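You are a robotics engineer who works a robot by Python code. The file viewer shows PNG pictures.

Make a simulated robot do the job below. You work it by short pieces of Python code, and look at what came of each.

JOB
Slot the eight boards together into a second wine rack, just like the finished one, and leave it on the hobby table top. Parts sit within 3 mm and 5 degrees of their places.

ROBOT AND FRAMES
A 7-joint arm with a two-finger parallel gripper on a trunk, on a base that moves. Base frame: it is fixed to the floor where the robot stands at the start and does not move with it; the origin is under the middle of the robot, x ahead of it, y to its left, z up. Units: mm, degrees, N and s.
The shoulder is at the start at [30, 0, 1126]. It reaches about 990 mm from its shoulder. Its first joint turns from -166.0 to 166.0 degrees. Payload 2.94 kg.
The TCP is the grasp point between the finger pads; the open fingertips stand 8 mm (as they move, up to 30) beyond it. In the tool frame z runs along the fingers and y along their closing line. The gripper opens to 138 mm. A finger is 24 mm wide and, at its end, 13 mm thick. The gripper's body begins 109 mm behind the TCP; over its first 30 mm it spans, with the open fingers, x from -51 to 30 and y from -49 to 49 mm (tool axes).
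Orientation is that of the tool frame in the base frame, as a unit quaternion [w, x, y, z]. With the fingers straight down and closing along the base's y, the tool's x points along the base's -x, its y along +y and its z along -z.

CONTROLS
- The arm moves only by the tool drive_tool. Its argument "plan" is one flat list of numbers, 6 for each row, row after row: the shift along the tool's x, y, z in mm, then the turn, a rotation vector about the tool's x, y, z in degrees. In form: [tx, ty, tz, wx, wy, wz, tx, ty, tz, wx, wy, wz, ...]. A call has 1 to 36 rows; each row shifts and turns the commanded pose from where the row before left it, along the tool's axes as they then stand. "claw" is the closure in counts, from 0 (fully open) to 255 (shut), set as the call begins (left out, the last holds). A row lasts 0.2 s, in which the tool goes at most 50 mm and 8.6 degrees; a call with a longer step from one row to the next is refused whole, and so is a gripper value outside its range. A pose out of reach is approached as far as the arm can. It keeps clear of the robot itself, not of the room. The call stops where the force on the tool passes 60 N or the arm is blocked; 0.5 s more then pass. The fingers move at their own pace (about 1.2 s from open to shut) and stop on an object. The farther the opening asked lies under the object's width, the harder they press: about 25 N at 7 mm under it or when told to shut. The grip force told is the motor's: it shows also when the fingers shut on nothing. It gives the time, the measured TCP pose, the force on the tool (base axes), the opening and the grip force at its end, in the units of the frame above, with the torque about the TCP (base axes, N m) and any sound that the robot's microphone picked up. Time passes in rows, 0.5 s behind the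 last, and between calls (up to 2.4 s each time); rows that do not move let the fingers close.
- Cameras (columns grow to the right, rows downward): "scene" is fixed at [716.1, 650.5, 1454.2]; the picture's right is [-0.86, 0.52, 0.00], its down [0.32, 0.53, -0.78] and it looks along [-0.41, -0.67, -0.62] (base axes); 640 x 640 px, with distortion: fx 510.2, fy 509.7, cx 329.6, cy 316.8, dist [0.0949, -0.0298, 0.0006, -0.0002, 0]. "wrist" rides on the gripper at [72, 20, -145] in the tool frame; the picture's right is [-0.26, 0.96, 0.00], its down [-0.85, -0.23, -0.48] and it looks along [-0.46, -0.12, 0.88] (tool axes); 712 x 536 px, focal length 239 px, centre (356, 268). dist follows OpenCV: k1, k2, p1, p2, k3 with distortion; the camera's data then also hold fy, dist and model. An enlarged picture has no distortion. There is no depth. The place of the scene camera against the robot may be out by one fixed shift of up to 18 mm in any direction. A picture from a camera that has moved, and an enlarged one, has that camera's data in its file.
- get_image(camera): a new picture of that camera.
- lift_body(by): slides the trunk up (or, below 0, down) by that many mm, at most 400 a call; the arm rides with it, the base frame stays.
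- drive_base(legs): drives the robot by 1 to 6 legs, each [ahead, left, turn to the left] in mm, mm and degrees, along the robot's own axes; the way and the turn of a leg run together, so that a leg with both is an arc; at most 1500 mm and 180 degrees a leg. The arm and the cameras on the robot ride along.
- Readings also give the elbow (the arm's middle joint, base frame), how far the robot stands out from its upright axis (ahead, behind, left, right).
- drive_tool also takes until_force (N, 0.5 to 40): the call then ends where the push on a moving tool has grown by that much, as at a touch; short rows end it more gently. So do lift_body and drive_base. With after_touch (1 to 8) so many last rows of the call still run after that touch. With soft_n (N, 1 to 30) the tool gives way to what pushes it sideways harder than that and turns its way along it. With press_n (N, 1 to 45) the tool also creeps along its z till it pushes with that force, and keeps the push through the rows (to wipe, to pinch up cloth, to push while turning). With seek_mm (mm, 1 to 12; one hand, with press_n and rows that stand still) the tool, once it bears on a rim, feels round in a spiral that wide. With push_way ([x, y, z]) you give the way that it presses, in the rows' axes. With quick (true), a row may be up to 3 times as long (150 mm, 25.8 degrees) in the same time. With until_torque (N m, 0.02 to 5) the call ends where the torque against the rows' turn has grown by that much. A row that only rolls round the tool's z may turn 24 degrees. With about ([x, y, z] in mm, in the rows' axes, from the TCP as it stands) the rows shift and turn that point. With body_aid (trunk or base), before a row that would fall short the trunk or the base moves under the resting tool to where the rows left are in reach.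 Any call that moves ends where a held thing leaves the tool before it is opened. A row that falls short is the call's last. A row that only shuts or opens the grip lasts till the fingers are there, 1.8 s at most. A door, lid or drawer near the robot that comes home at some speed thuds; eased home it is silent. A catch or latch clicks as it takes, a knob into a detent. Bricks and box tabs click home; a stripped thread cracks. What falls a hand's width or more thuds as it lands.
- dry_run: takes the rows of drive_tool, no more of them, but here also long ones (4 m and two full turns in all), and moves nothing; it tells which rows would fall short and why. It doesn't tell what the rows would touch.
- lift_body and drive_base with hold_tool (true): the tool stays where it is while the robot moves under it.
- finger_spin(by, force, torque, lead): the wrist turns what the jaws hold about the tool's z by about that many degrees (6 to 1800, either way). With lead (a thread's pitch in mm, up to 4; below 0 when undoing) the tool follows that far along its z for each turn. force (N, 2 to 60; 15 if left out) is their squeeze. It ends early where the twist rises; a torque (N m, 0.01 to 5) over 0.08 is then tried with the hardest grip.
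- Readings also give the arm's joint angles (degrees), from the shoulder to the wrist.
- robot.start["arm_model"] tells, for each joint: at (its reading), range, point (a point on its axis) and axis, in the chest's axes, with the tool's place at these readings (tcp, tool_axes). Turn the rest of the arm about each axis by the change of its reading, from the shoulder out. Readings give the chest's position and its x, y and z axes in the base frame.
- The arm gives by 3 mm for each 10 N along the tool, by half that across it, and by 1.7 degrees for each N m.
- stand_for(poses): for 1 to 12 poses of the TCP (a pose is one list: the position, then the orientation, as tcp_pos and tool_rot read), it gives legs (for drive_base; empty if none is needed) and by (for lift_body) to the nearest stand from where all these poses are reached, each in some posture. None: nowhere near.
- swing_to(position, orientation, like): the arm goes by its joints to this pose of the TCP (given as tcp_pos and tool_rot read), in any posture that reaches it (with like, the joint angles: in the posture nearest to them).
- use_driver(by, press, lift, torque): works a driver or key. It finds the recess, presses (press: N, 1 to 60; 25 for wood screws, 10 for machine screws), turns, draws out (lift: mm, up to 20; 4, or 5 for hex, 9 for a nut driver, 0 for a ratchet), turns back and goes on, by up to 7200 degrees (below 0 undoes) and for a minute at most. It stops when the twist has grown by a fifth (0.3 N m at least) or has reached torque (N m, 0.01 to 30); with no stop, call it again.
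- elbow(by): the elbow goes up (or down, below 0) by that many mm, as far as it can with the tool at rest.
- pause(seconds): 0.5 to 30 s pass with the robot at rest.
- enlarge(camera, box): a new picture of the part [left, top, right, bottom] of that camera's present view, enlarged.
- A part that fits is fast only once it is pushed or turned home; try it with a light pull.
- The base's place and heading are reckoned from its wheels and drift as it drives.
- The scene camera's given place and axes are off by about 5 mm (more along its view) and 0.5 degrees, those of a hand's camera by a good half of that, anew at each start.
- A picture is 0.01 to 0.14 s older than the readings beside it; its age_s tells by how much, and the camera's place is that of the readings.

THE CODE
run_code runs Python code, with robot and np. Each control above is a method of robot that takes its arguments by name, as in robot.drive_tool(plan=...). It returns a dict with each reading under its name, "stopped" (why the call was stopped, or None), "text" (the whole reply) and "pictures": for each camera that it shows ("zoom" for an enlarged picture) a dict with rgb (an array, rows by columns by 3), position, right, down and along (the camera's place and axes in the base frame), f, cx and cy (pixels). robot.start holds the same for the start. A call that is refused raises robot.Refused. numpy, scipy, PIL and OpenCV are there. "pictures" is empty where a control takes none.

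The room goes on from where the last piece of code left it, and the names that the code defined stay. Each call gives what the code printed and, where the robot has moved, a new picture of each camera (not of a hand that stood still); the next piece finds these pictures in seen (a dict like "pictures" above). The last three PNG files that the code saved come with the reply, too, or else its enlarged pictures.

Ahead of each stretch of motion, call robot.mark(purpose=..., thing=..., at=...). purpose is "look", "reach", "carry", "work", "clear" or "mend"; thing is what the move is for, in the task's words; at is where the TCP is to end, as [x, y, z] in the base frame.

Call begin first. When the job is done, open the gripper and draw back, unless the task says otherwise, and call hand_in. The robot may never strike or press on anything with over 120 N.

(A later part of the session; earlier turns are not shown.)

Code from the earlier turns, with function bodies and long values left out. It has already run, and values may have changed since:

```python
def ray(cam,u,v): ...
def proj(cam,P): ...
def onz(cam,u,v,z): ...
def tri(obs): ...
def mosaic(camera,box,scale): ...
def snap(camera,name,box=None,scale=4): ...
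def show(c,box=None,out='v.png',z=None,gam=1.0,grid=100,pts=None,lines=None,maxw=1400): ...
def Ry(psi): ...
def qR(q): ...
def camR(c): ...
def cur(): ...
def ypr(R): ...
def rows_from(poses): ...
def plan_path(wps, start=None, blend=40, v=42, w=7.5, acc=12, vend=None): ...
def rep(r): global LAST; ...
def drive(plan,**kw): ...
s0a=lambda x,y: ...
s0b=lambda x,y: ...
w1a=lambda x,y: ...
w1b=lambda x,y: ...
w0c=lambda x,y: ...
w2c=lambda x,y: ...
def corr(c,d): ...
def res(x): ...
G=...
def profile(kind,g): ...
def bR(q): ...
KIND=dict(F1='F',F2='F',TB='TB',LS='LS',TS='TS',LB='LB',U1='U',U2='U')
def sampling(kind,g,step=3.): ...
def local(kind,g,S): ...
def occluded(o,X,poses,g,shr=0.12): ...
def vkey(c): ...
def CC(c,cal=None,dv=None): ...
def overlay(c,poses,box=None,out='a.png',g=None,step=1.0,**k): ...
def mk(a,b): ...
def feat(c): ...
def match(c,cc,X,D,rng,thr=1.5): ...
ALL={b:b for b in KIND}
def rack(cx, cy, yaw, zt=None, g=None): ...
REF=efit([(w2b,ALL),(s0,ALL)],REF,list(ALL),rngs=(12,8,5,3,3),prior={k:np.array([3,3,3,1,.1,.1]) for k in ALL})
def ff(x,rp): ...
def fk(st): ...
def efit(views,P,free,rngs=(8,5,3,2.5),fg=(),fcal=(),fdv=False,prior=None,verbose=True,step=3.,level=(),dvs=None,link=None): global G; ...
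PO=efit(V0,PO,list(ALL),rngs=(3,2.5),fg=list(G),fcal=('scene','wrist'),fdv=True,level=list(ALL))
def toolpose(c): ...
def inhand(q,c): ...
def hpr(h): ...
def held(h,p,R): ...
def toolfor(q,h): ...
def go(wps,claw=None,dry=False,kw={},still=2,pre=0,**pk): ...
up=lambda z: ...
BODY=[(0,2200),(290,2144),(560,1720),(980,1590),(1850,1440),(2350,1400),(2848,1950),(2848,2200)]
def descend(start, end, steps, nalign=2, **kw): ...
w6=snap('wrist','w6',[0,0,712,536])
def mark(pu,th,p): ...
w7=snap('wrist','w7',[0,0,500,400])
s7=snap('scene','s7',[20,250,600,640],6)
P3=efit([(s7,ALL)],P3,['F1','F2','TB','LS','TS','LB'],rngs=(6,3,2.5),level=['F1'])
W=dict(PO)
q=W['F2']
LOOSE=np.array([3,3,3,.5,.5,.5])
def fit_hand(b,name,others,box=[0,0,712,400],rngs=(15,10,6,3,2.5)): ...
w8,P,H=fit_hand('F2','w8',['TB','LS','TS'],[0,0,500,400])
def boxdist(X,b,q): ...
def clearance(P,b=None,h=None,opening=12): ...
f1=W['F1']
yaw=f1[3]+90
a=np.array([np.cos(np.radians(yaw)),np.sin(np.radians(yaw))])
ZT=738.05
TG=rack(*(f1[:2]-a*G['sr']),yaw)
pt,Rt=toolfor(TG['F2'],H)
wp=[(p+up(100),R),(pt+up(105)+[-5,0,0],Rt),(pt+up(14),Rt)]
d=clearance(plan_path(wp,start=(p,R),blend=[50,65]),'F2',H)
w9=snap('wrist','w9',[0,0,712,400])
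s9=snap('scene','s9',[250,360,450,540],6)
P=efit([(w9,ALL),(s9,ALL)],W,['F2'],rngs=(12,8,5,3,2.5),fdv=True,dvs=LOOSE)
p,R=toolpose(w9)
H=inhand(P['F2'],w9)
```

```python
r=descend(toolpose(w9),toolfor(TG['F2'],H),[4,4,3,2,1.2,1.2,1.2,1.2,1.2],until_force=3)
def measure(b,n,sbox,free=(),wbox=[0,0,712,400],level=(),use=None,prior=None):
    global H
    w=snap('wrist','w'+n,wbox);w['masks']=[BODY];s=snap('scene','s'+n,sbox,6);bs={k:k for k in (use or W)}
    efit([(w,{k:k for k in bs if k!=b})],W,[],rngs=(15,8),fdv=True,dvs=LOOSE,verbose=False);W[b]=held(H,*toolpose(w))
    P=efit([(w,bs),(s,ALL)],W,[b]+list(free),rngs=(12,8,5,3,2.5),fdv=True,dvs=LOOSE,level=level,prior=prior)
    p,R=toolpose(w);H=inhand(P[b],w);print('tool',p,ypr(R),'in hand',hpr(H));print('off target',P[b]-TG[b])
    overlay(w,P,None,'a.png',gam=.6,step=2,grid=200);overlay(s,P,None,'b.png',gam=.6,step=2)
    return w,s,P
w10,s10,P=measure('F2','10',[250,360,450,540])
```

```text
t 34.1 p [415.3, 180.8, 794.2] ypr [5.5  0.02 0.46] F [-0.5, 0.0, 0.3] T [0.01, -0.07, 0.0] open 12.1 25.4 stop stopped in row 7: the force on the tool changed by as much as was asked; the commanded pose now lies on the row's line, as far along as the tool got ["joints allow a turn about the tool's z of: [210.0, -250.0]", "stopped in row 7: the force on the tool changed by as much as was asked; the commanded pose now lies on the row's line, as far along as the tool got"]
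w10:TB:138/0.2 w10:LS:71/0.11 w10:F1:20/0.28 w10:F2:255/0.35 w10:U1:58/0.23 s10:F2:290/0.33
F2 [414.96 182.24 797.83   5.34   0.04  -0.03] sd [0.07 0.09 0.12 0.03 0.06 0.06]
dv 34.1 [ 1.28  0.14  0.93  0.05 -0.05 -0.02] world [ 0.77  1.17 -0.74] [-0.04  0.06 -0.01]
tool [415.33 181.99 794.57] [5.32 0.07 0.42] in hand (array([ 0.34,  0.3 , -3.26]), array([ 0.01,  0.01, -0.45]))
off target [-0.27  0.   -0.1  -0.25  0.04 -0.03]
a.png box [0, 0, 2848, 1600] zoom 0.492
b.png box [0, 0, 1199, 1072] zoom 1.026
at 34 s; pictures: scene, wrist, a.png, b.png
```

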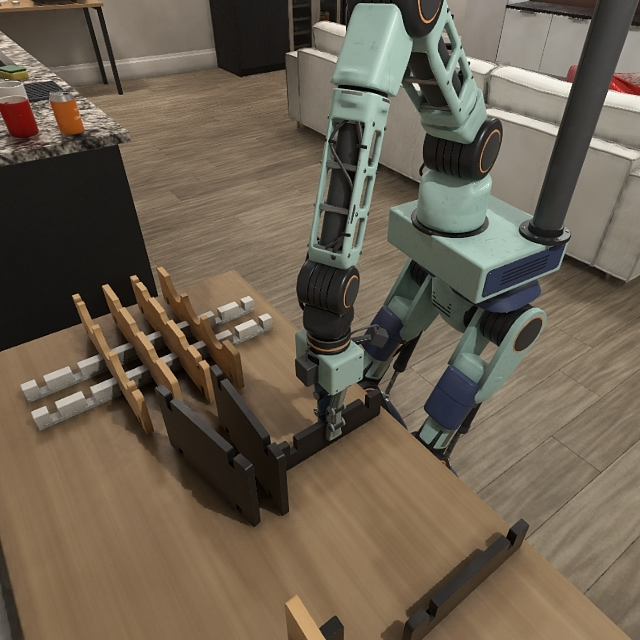

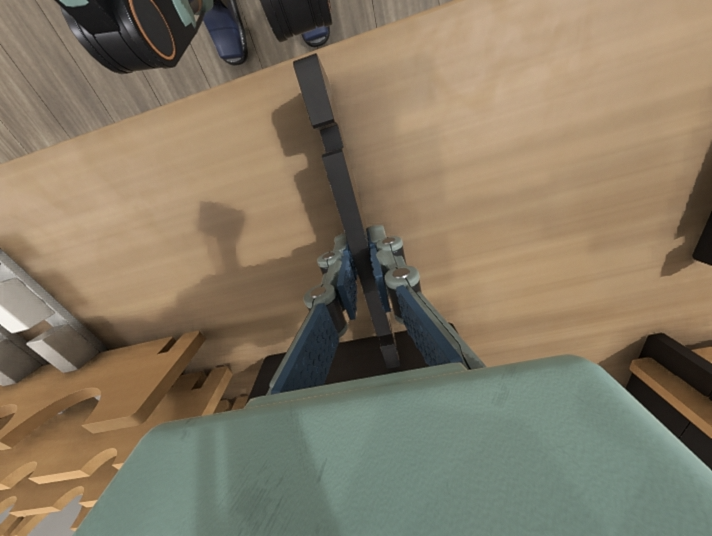

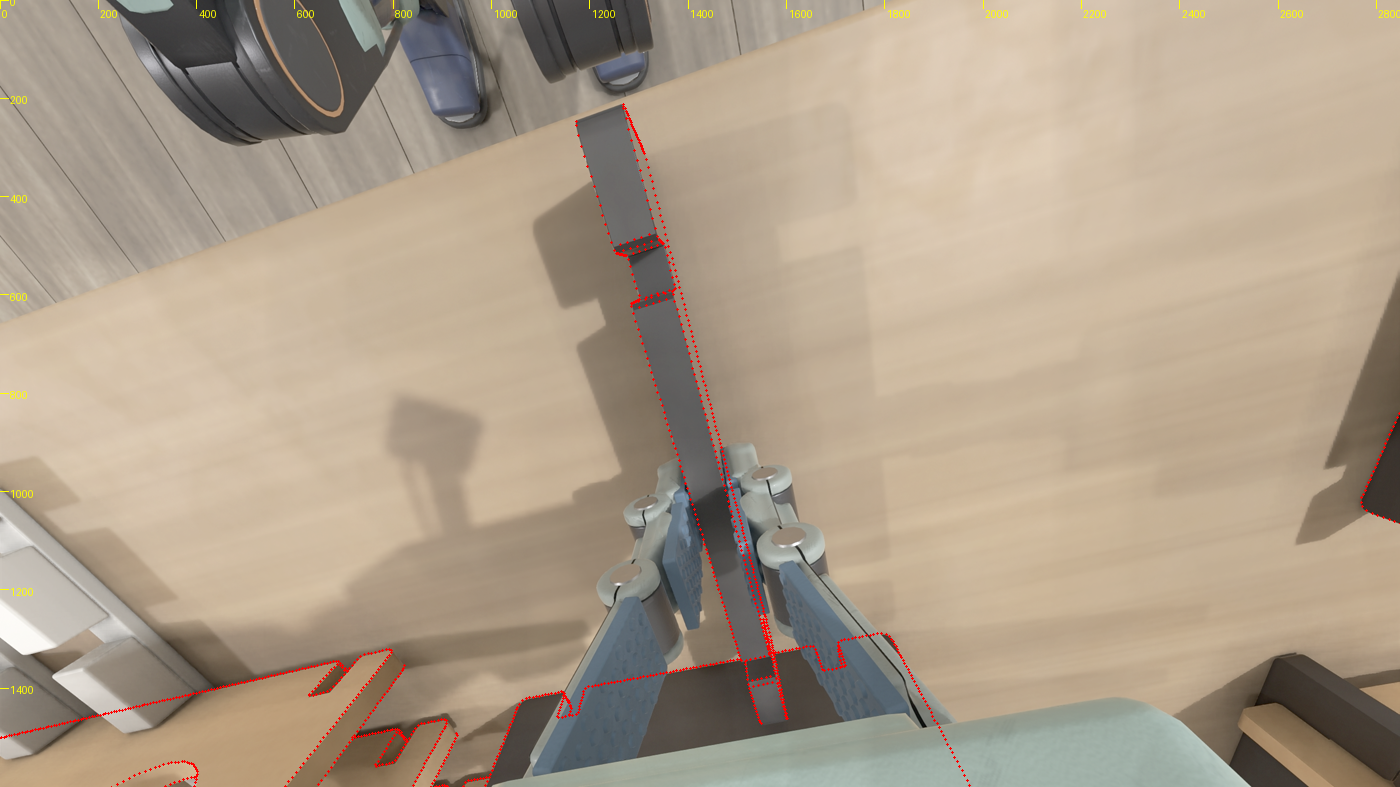

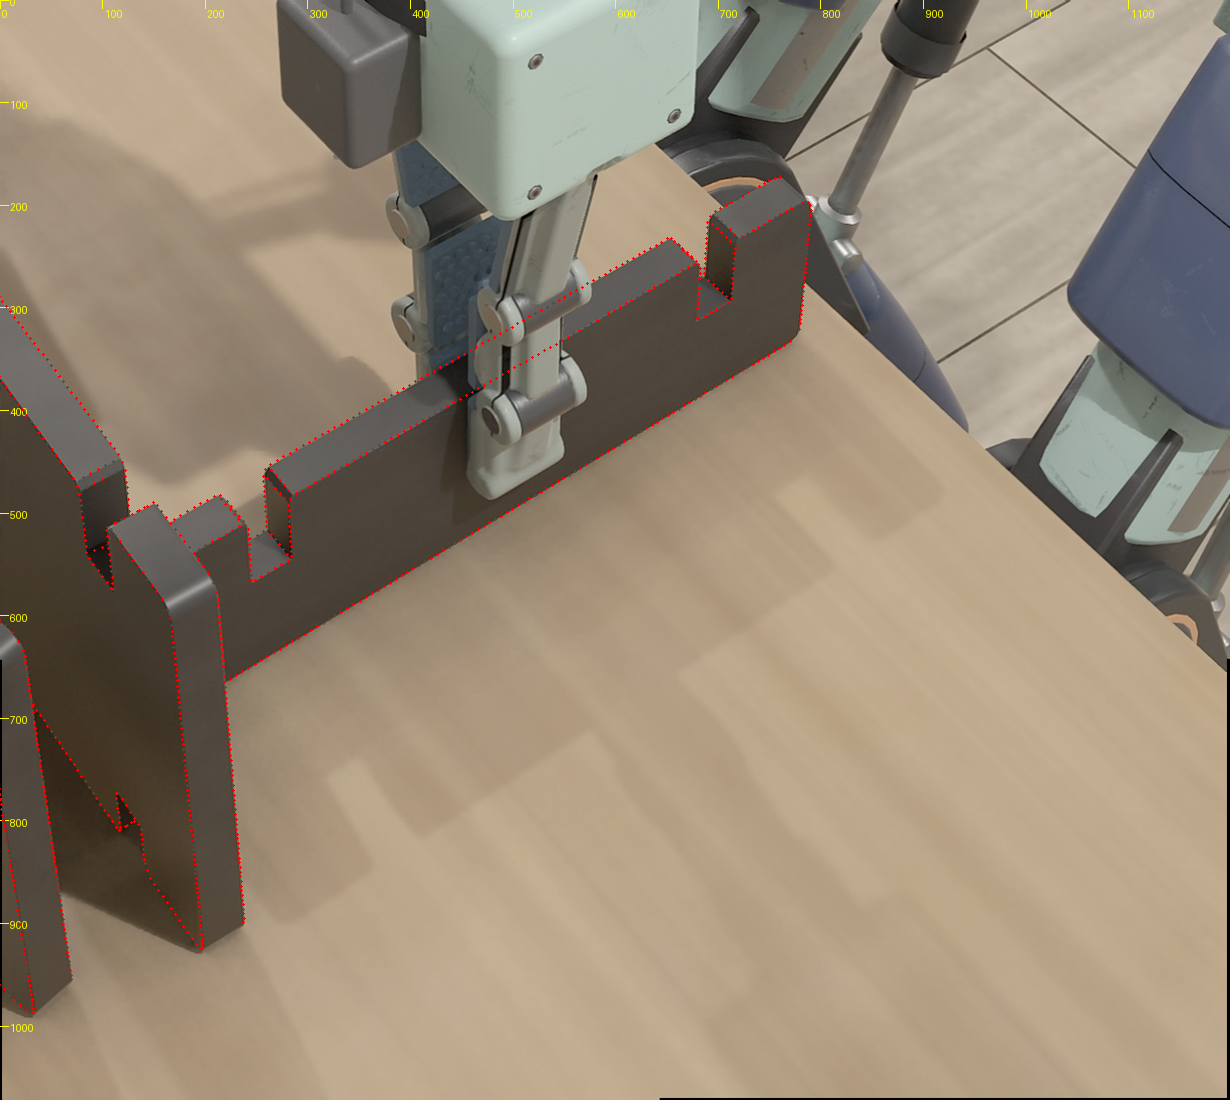

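```python
W['F2']=P['F2'];p,R=toolpose(w10);q=W['LS']
NAME=dict(LS='lower rail with small scallops',LB='lower rail with large scallops',U1='first tall black board',U2='second tall black board',TS='upper rail with small scallops',TB='upper rail with large scallops')
GD=dict(LS=19,TS=19,LB=41,TB=41,U1=6,U2=6)
wp=[(p+up(150),R),(q[:3]+up(125),Ry(q[3])),(q[:3]+up(45),Ry(q[3]))]
d=clearance(plan_path(wp,start=(p,R),blend=[85,55]),opening=36)
mark('clear','second low black board (foot)',p)
drive([0.]*6,claw=190)
mark('reach',NAME['LS'],q[:3]-up(GD['LS']))
go(wp,start=(p,R),blend=[85,55])
w11=snap('wrist','w11',[0,0,712,400]);w11['masks']=[BODY];s11=snap('scene','s11',[250,370,560,640],6)
ONT=np.array([30,30,.05,30,.03,.03])
for k in('F1','F2'): W[k][2]=ZT+G['Hf'];W[k][4:]=0
W=efit([(s11,ALL)],W,['F1','F2'],rngs=(6,3,2.5),prior={'F1':ONT,'F2':ONT})
_=efit([(w11,ALL)],W,[],rngs=(20,12,6,3,2.5),fdv=True,dvs=LOOSE)
p,R=toolpose(w11);print(p,ypr(R),W['LS'])
overlay(w11,W,None,'a.png',gam=.6,step=2,grid=200);overlay(s11,W,None,'b.png',gam=.6,step=3,grid=200)
```

```text
20 rows; clearance {'TB': 25.9, 'LS': 19.2, 'TS': 25.9, 'LB': 80.6, 'F1': 251.8, 'F2': 11.8, 'U1': 62.3, 'U2': 120.7, 'ref': 273.3}
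t 34.8 p [415.3, 180.8, 794.2] ypr [5.5  0.02 0.46] F [0.1, -0.1, 0.6] T [0.0, -0.01, 0.02] open 35.5 0.2 stop None ['mean force: [-0.3, -0.14, 0.14]', "joints allow a turn about the tool's z of: [210.0, -250.0]"]
t 39.3 p [572.4, -175.7, 880.1] ypr [95.75 -0.15  0.33] F [0.5, -0.5, 0.4] T [0.04, 0.01, -0.01] open 35.5 0.2 stop None ['mean force: [0.01, -0.07, -0.03]', "joints allow a turn about the tool's z of: [320.0, -90.0]"]
s11:F1:337/0.26 s11:F2:310/0.34
F1 [385.92 481.32 797.93   5.56  -0.    -0.02] sd [0.06 0.03 0.05 0.02 0.03 0.03]
F2 [415.   182.31 797.93   5.42  -0.    -0.02] sd [0.07 0.06 0.05 0.04 0.03 0.03]
w11:TB:219/0.27 w11:LS:459/0.38 w11:TS:369/0.25 w11:LB:363/0.27 w11:U1:1/0.23 w11:U2:33/0.44
dv 39.3 [ 1.17 -1.17  0.39 -0.05 -0.11  0.14] world [-1.29 -0.63 -0.91] [ 0.04 -0.04 -0.18]
[ 572.11 -174.48  880.24] [95.54 -0.3   0.3 ] [ 571.3  -174.52  835.74   95.33    0.01    0.02]
a.png box [0, 0, 2848, 1600] zoom 0.492
b.png box [0, 0, 1854, 1594] zoom 0.69
at 39 s; pictures: scene, wrist, a.png, b.png
```

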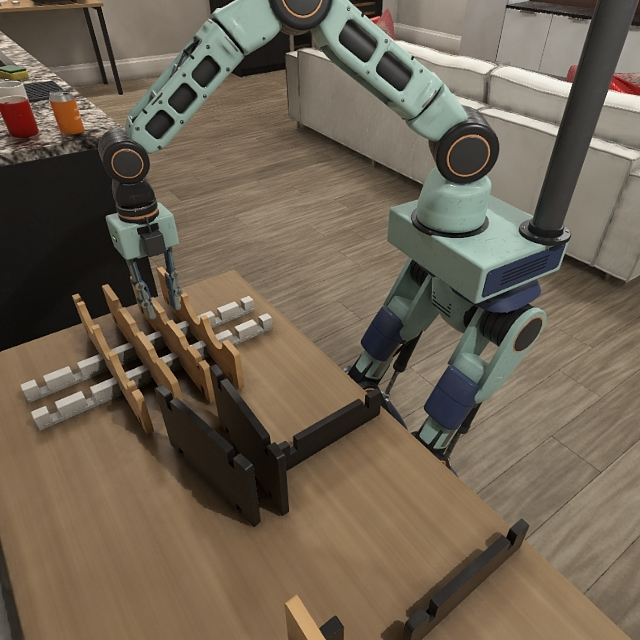

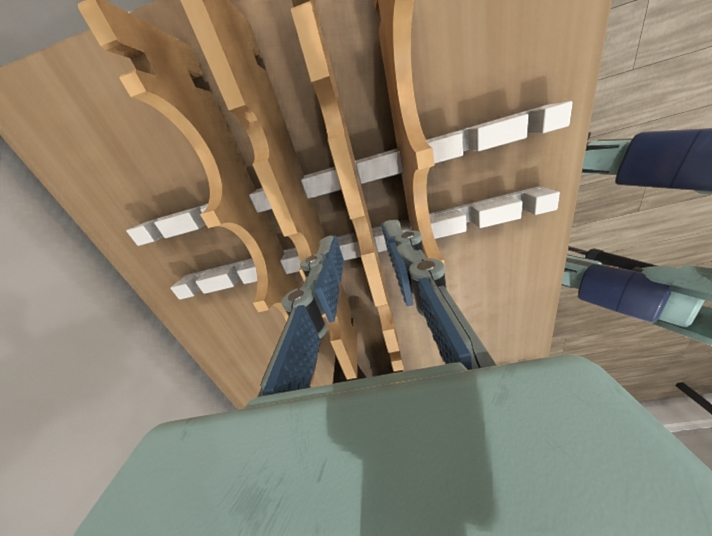

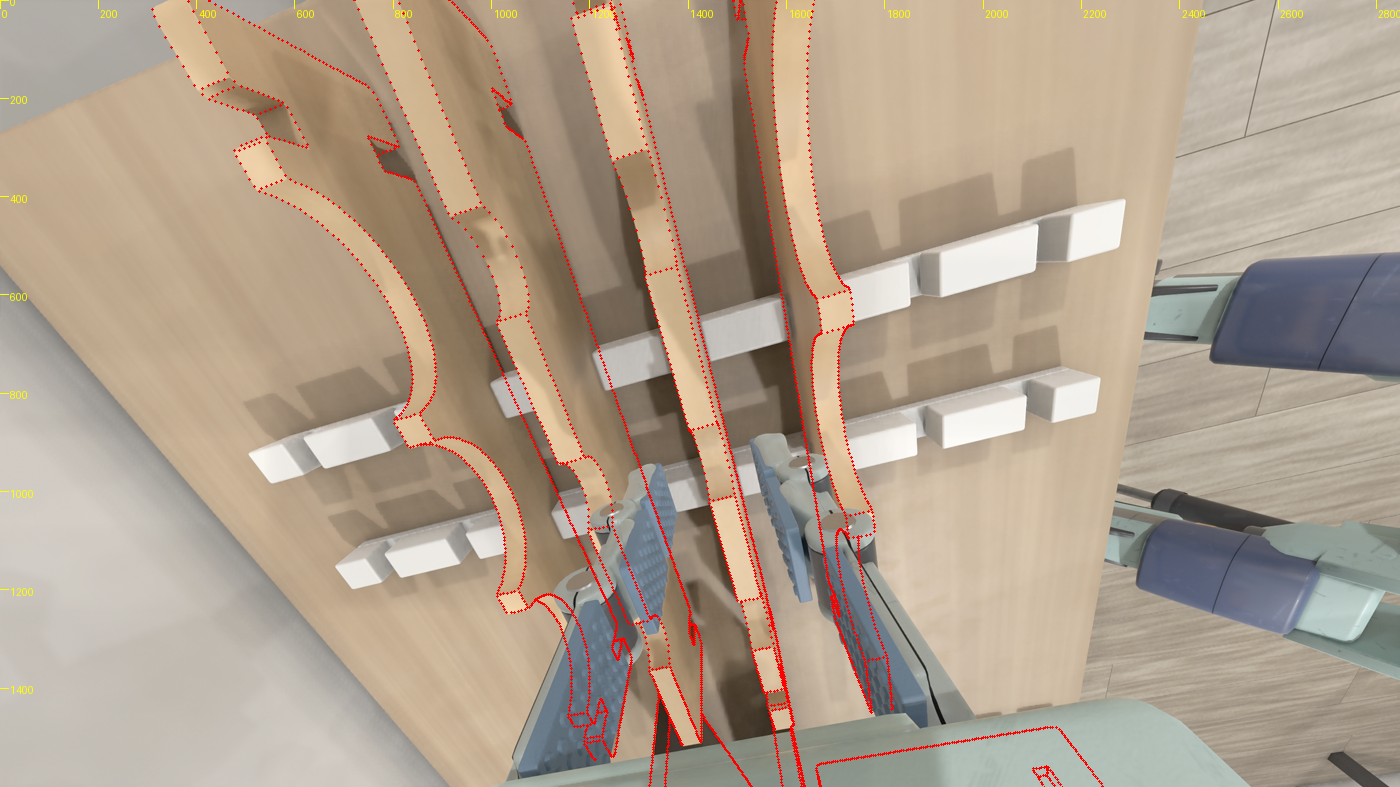

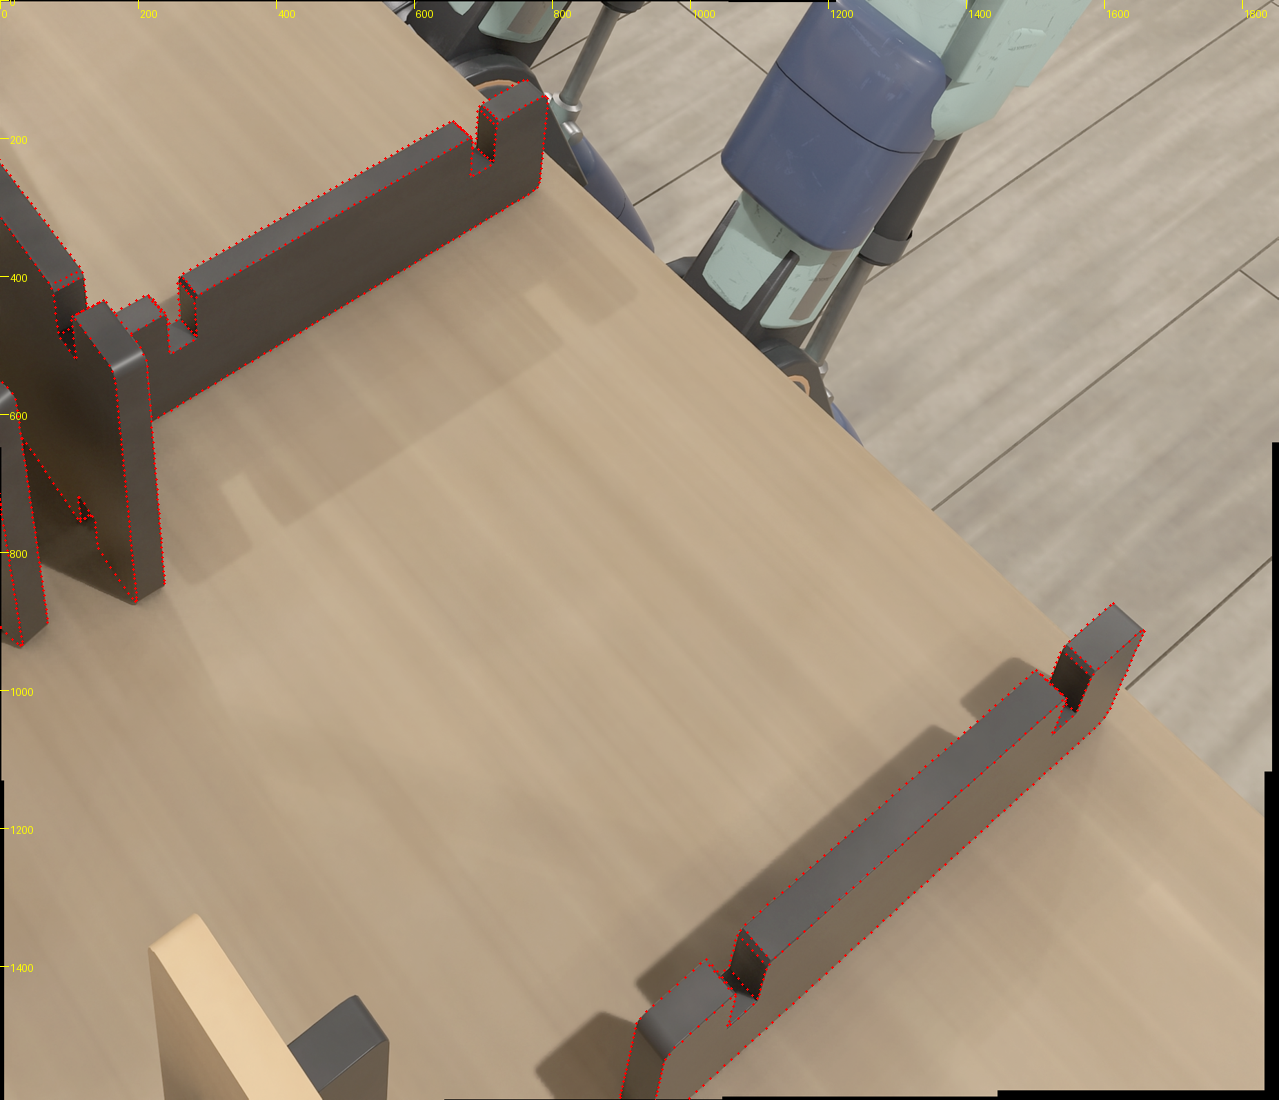

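```python
def grasp(b,w):
    q=W[b];p,R=toolpose(w)
    go([(np.r_[q[:2],p[2]-20],Ry(q[3])),(q[:3]-up(GD[b]),Ry(q[3]))],start=(p,R),blend=12,acc=10,still=0)
    drive([0.]*6,claw=255)
grasp('LS',w11)
w12,P,H=fit_hand('LS','w12',['TB','LB','TS'],[0,0,560,400])
overlay(w12,P,None,'a.png',gam=.8,step=2,grid=200)
def slotpt(b,sg):
    s=G['sb'] if KIND[b] in('F','U') else G['sr'];return W[b][:3]+bR(W[b])@[sg*s,0,0]
def span(b,A,B):
    d=B-A;H_=G['Hu'] if KIND[b]=='U' else G['Hr'];dep={'U':G['drt']+G['dub'],'L':G['df']+G['drb'],'T':G['dut']+G['drb']}[b[0]]
    q=np.r_[(A+B)/2+up(H_-dep),np.degrees(np.arctan2(d[1],d[0])),0,0];print('slots apart',np.linalg.norm(d),'dz',d[2],'target',q);return q
TG['LS']=span('LS',slotpt('F2',-1),slotpt('F1',-1))
p,R=toolpose(w12);pt,Rt=toolfor(TG['LS'],H)
wp=[(p+up(175),R),(pt+up(165),Rt),(pt+up(57),Rt)]
d=clearance(go(wp,start=(p,R),blend=[65,70],dry=True),'LS',H)
```

```text
t 40.7 p [572.4, -174.9, 816.0] ypr [95.27  0.15 -0.17] F [0.8, 0.2, -0.2] T [0.01, -0.01, -0.02] open 35.5 0.1 stop None ["joints allow a turn about the tool's z of: [320.0, -90.0]"]
t 41.4 p [570.9, -174.3, 817.2] ypr [95.27  0.15 -0.17] F [-0.4, 0.4, 0.5] T [-0.01, 0.0, -0.01] open 12.0 24.4 stop None ['mean force: [-0.2, -0.29, 0.16]', "joints allow a turn about the tool's z of: [320.0, -90.0]"]
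w12:LS:257/0.27 w12:TB:227/0.22 w12:LB:231/0.32 w12:TS:276/0.29
LS [ 572.6  -174.4   835.83   95.32    0.01    0.88] sd [0.04 0.06 0.1  0.02 0.1  0.04]
dv 41.4 [-0.53 -1.78 -0.1   0.04 -0.02  0.1 ] world [ 0.24 -1.68 -0.76] [-0.04  0.03 -0.1 ]
tool [ 571.96 -174.69  816.37] [95.21  0.02 -0.05] in hand (array([ -0.22,  -0.65, -19.46]), array([ 0.11, -0.04,  0.85]))
a.png box [0, 0, 2240, 1600] zoom 0.625
slots apart 300.2340201567217 dz 0.004277169300962669 target [325.65 324.63 837.82  95.56   0.     0.  ]
25 every row is in reach
23 rows; clearance {'TB': 21.7, 'TS': 20.4, 'LB': 78.5, 'F1': 6.9, 'F2': 6.9, 'U1': 35.6, 'U2': 85.1, 'ref': 234.9}
at 41 s; pictures: scene, wrist, a.png
```

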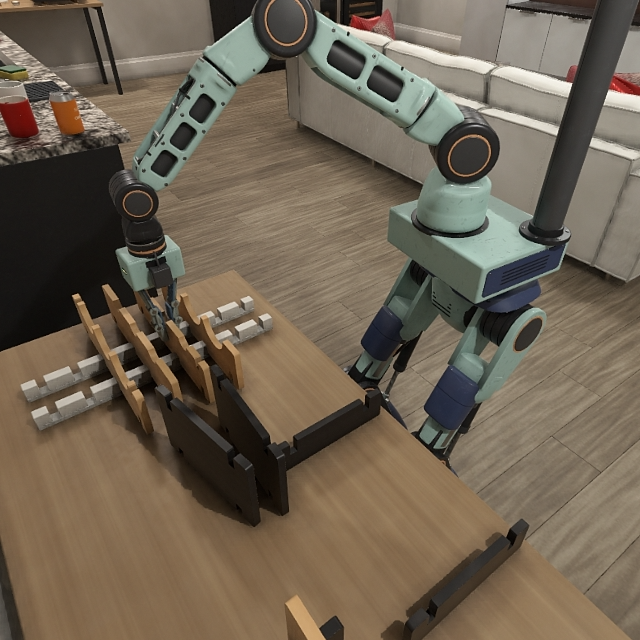

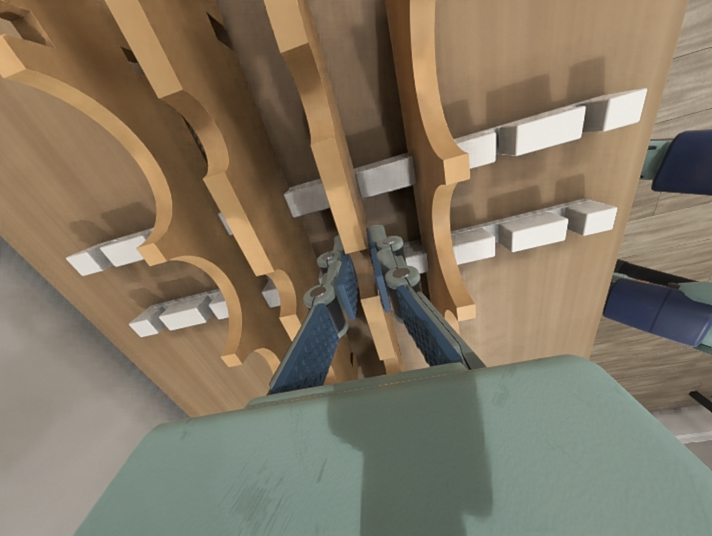

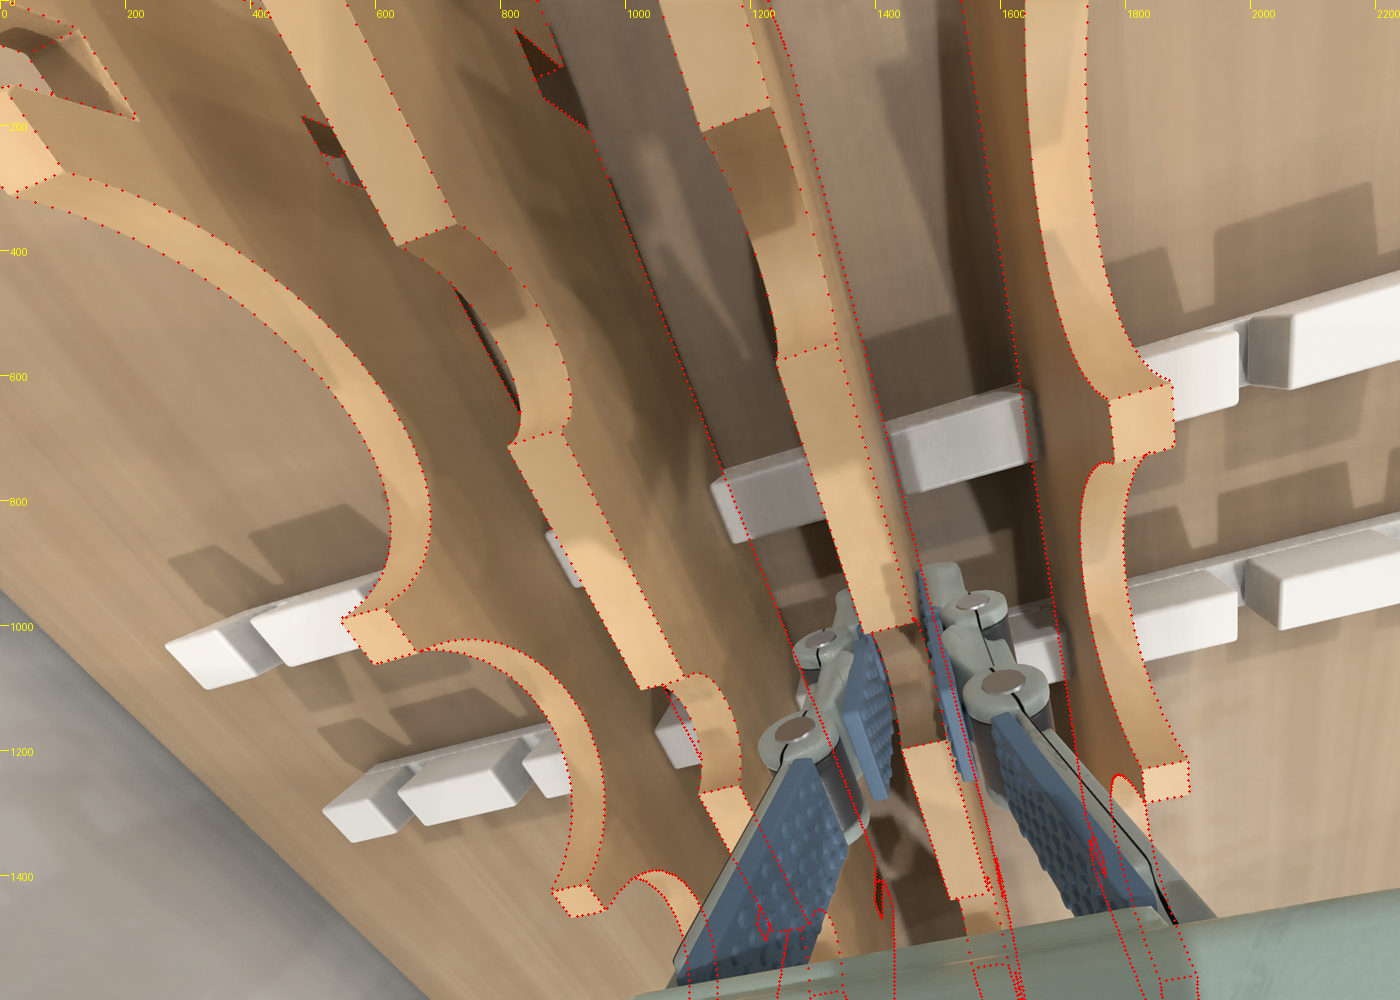

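```python
wp=[(p+up(175),R),(pt+up(165),Rt),(pt+up(60),Rt)]
mark('carry',NAME['LS'],pt)
go(wp,start=(p,R),blend=[65,70])
SB=[250,300,600,640]
w13,s13,P=measure('LS','13',SB)
```

```text
t 46.3 p [323.4, 323.4, 877.6] ypr [95.68 -0.65  0.03] F [0.2, 0.7, -2.3] T [0.02, 0.03, 0.01] open 12.0 24.6 stop None ['mean force: [0.41, 0.12, -2.69]', "joints allow a turn about the tool's z of: [270.0, -180.0]"]
w13:LS:246/0.32 w13:F1:155/0.45 w13:F2:263/0.56 w13:U1:175/0.44 s13:LS:544/0.12
LS [324.34 325.53 897.49  95.77   0.04   0.1 ] sd [0.07 0.04 0.09 0.01 0.02 0.03]
dv 46.3 [ 1.23 -0.23  0.44 -0.23  0.04  0.03] world [-1.21  0.21 -0.51] [ 0.23  0.01 -0.  ]
tool [323.99 325.01 878.21] [95.7  -0.77  0.11] in hand (array([ -0.49,  -0.66, -19.27]), array([0.08, 0.07, 0.88]))
off target [-1.32  0.9  59.67  0.22  0.04  0.1 ]
a.png box [0, 0, 2848, 1600] zoom 0.492
b.png box [0, 0, 2089, 2010] zoom 0.547
at 46 s; pictures: scene, wrist, a.png, b.png
```

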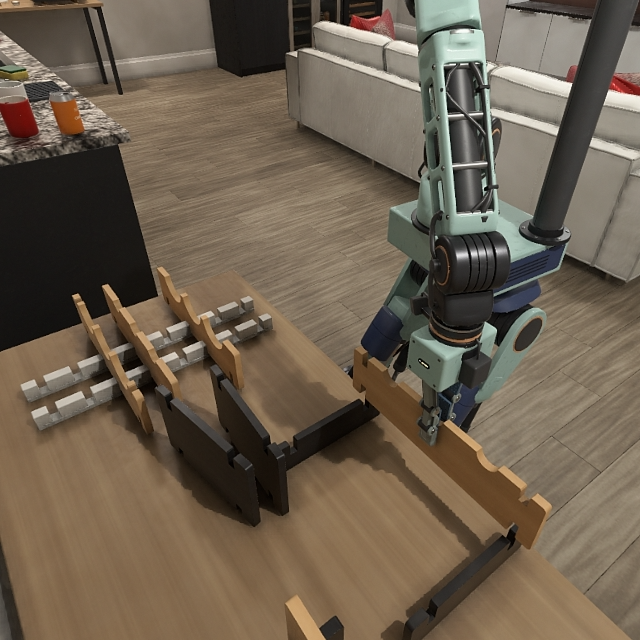

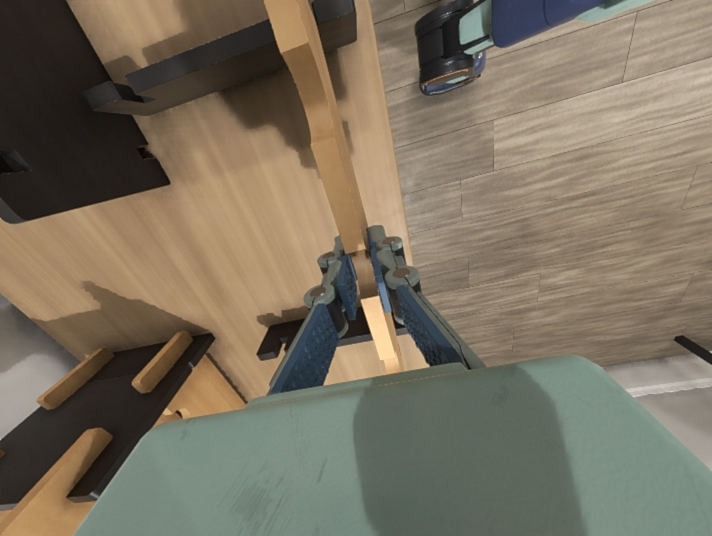

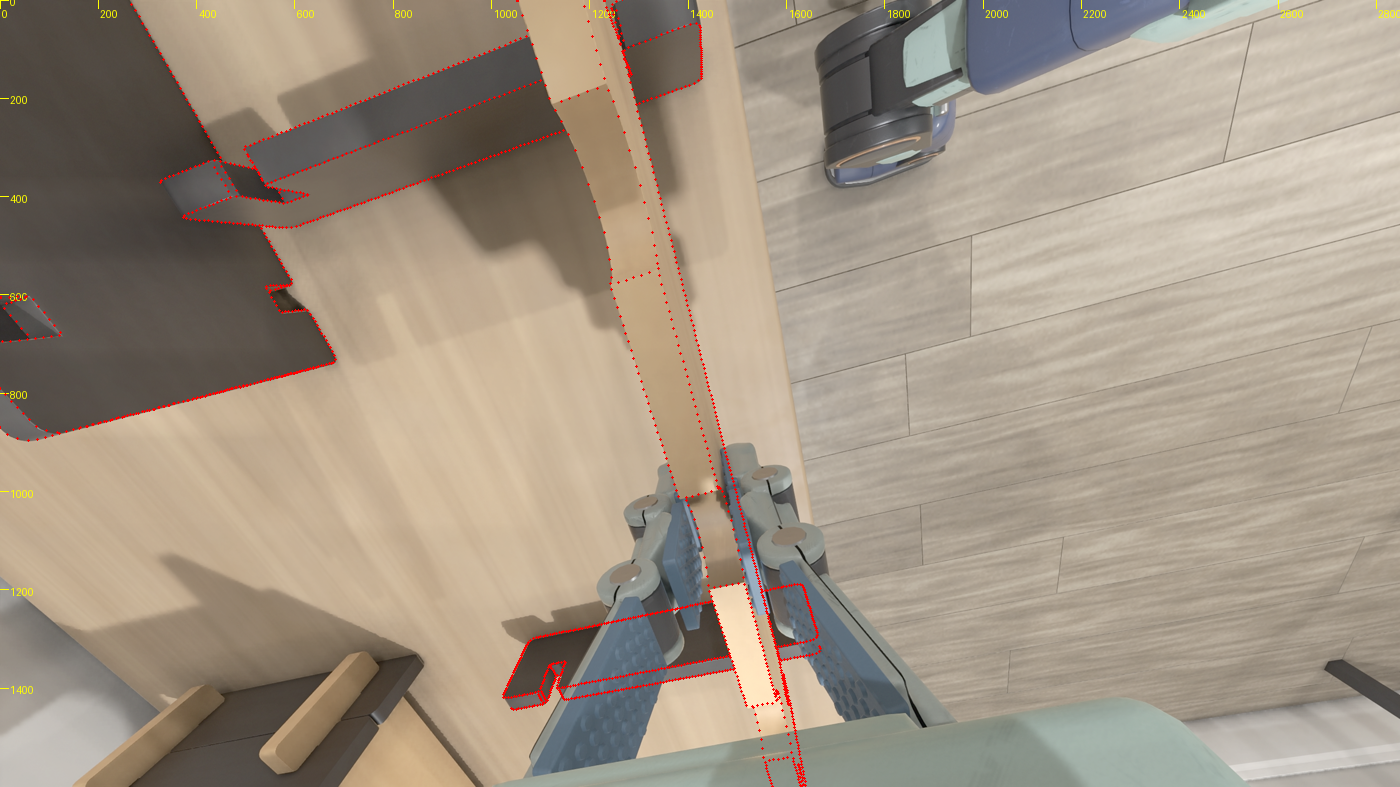

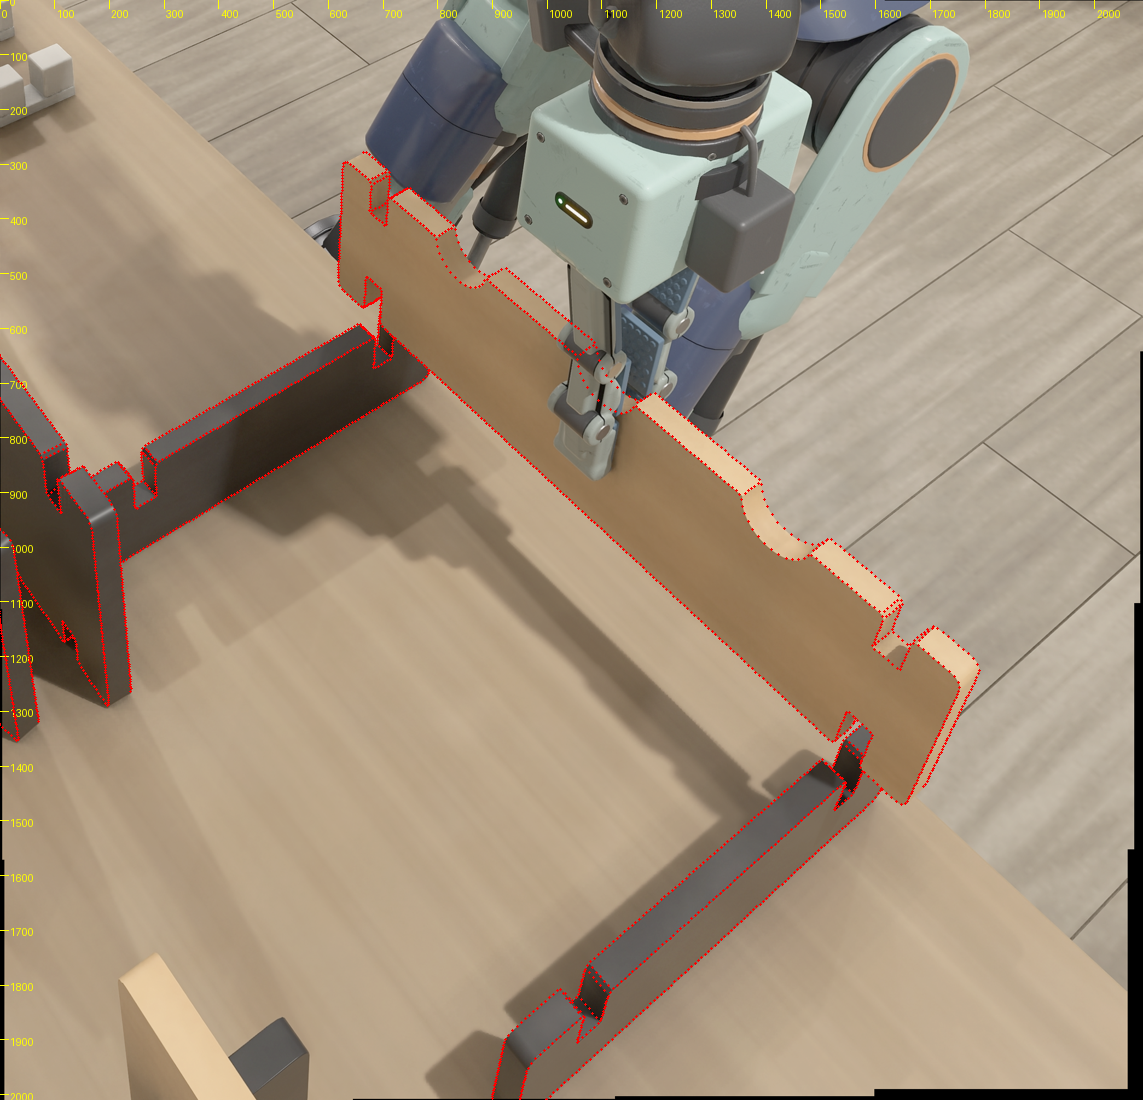

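```python
W['LS']=P['LS']
r=descend(toolpose(w13),toolfor(TG['LS'],H),[2.5,2.5,2.5,2.5,3]+[4]*4+[3]*3+[4]*4+[2.5,2,1.5,1.2,1.2,1.2,1.2],until_force=6)
w14,s14,P=measure('LS','14',SB,free=['F1','F2'])
```

```text
t 51.2 p [326.4, 322.5, 818.0] ypr [95.27 -0.66 -0.29] F [0.0, -0.3, -1.9] T [-0.01, -0.03, 0.0] open 12.0 25.0 stop stopped in row 22: the force on the tool changed by as much as was asked; the commanded pose now lies on the row's line, as far along as the tool got ["joints allow a turn about the tool's z of: [270.0, -180.0]", "stopped in row 22: the force on the tool changed by as much as was asked; the commanded pose now lies on the row's line, as far along as the tool got"]
w14:LS:230/0.26 w14:F1:71/0.13 w14:F2:197/0.24 w14:U1:106/0.2 s14:F1:262/0.27 s14:F2:229/0.29 s14:LS:500/0.11
LS [325.9  323.67 837.77  95.33  -0.     0.02] sd [0.09 0.05 0.13 0.02 0.03 0.04]
F1 [386.9  481.09 797.61   5.7   -0.04  -0.04] sd [0.1  0.07 0.21 0.03 0.07 0.05]
F2 [414.8  181.67 797.56   5.54  -0.07  -0.15] sd [0.07 0.08 0.12 0.04 0.08 0.04]
dv 51.2 [ 1.69 -1.64  0.22  0.07  0.    0.02] world [-1.88 -1.03 -1.  ] [-0.07  0.02 -0.01]
tool [325.59 323.43 818.33] [95.2  -0.82 -0.07] in hand (array([ -0.17,  -0.6 , -19.44]), array([ 0.12, -0.14,  0.84]))
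off target [ 0.25 -0.96 -0.05 -0.23 -0.    0.02]
a.png box [0, 0, 2848, 1600] zoom 0.492
b.png box [0, 0, 2089, 2010] zoom 0.547
at 51 s; pictures: scene, wrist, a.png, b.png
```

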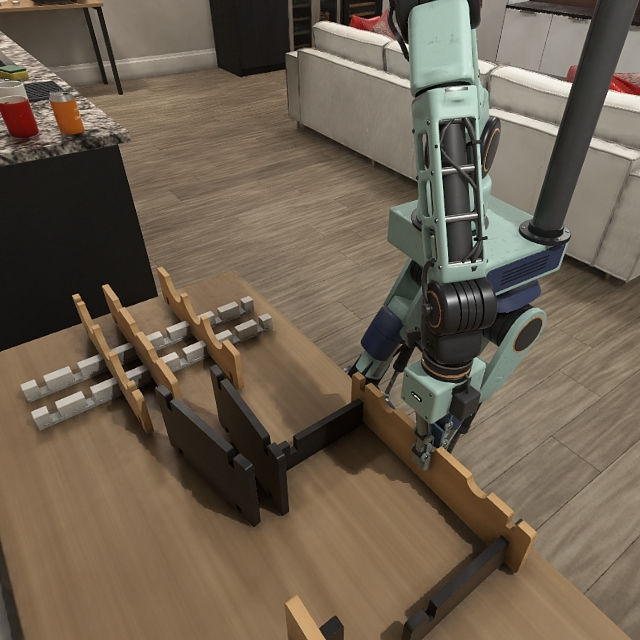

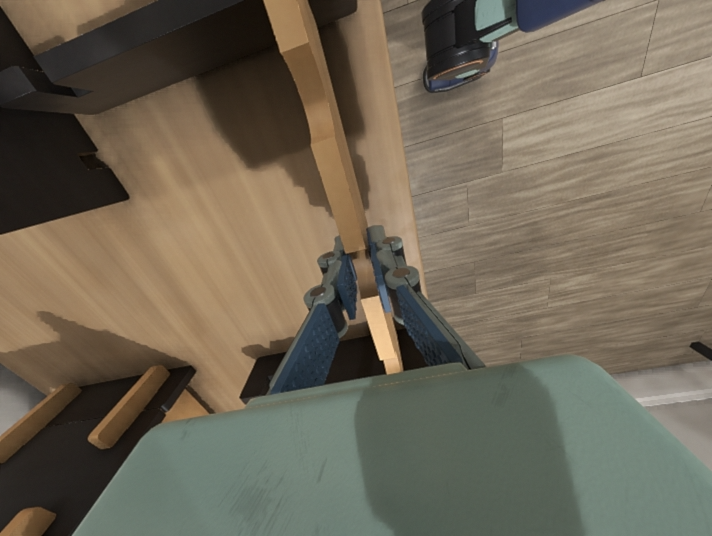

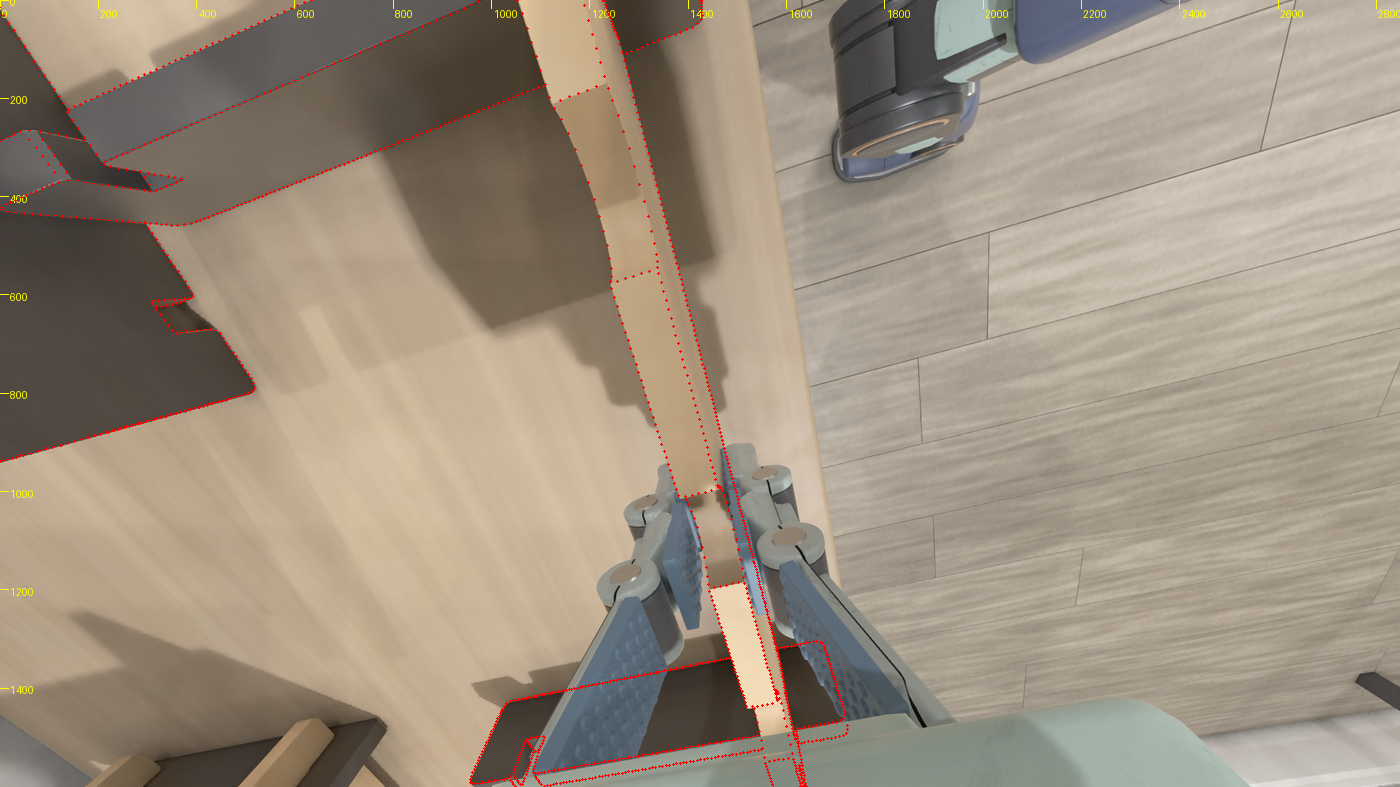

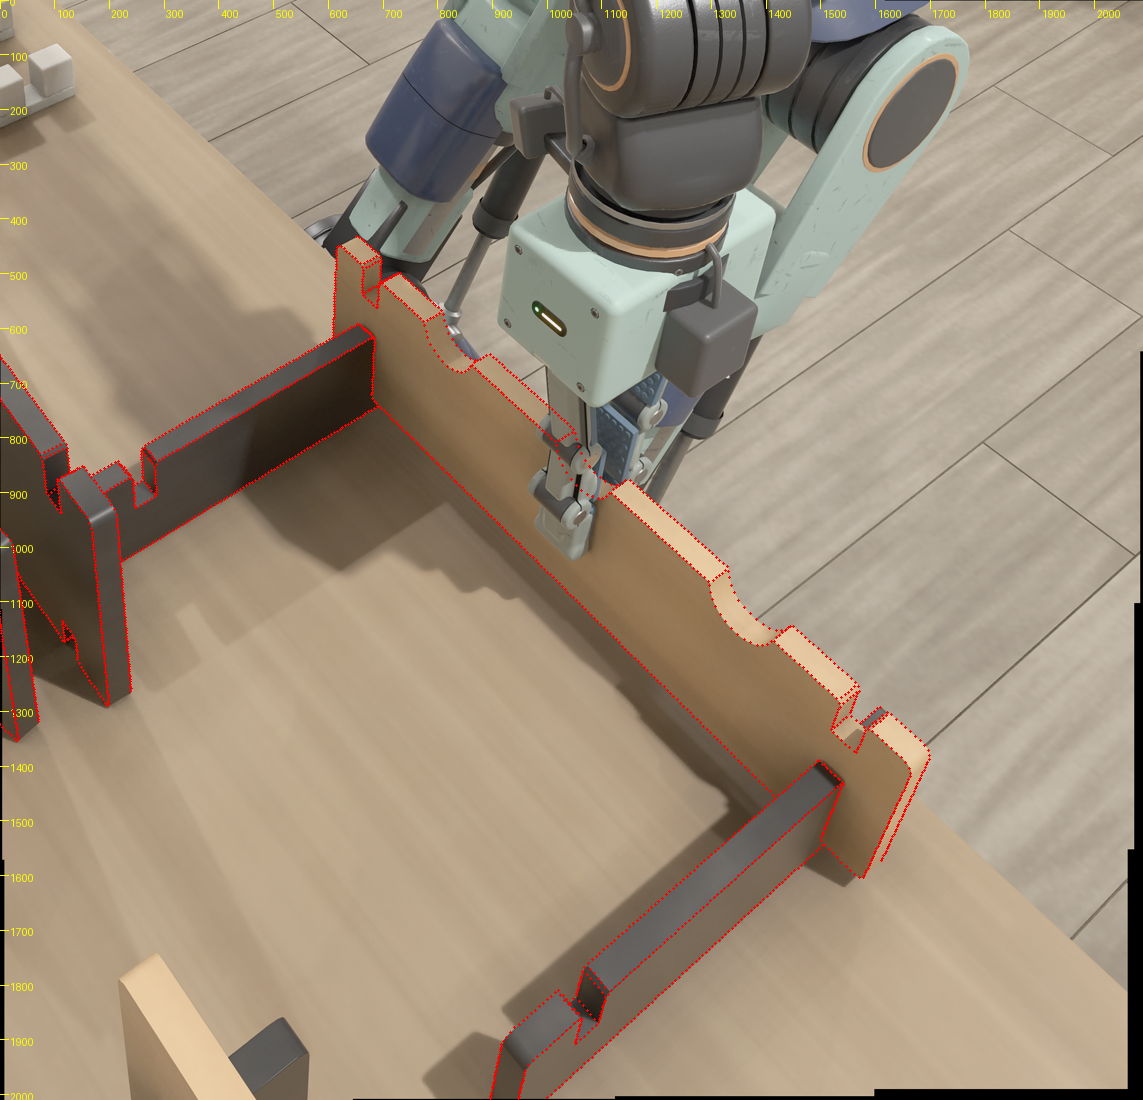

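```python
W.update({k:P[k] for k in('LS','F1','F2')})
mark('work',NAME['LS'],toolpose(w14)[0])
r=drive([0,0,1.5,0,0,0]*5,until_force=15);print(r['text'])
w15,s15,P=measure('LS','15',SB,free=['F1','F2'])
```

```text
t 52.9 p [326.0, 323.6, 817.9] ypr [95.27 -0.74 -0.21] F [1.0, 1.8, -0.5] T [-0.08, 0.0, -0.03] open 12.0 24.4 stop stopped in row 5: the force on the tool changed by as much as was asked; the commanded pose now lies on the row's line, as far along as the tool got ["joints allow a turn about the tool's z of: [270.0, -180.0]", "stopped in row 5: the force on the tool changed by as much as was asked; the commanded pose now lies on the row's line, as far along as the tool got"]
t: 52.9
tcp_pos: [326.0, 323.6, 817.9]
tool_rot: [-0.003, 0.739, -0.674, 0.006]
wrist_force: [1.0, 1.8, -0.5]
wrist_torque: [-0.08, 0.0, -0.03]
opening: 12.0
finger_force: 24.4
joint angles: [-29.2, 40.5, 22.4, 115.3, -31.4, 29.7, -20.8]
elbow: [249.5, 137.1, 1381.1]
joints allow a turn about the tool's z of: [270.0, -180.0]
trunk travel left (down, up): [-346.0, 107.0]
robot x, y, heading: [1.9, -0.2, 0.2]
stands out: [375.0, 283.0, 375.0, 283.0]
chest position: [1.3, 0.4, 1125.0]
chest axes: [[1.0, 0.0, -0.0001], [0.0, 1.0, -0.0001], [0.0001, 0.0001, 1.0]]
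stopped in row 5: the force on the tool changed by as much as was asked; the commanded pose now lies on the row's line, as far along as the tool got
w15:LS:231/0.26 w15:F1:73/0.13 w15:F2:195/0.23 w15:U1:107/0.24 s15:F1:260/0.28 s15:F2:229/0.26 s15:LS:501/0.12
LS [326.25 324.24 837.69  95.32   0.02  -0.05] sd [0.09 0.05 0.13 0.02 0.03 0.04]
F1 [387.3  481.31 797.62   5.6   -0.05  -0.01] sd [0.1  0.07 0.21 0.03 0.07 0.05]
F2 [415.   181.82 797.53   5.48  -0.08  -0.11] sd [0.07 0.08 0.12 0.04 0.08 0.04]
dv 52.9 [-0.19 -0.55  0.7   0.07 -0.11  0.01] world [ 0.18 -0.19 -0.87] [-0.08 -0.08 -0.06]
tool [325.95 324.01 818.24] [95.22 -0.92 -0.09] in hand (array([ -0.14,  -0.62, -19.45]), array([ 0.1 , -0.16,  0.85]))
off target [ 0.59 -0.38 -0.13 -0.24  0.02 -0.05]
a.png box [0, 0, 2848, 1600] zoom 0.492
b.png box [0, 0, 2089, 2010] zoom 0.547
at 53 s; pictures: scene, wrist, a.png, b.png
```

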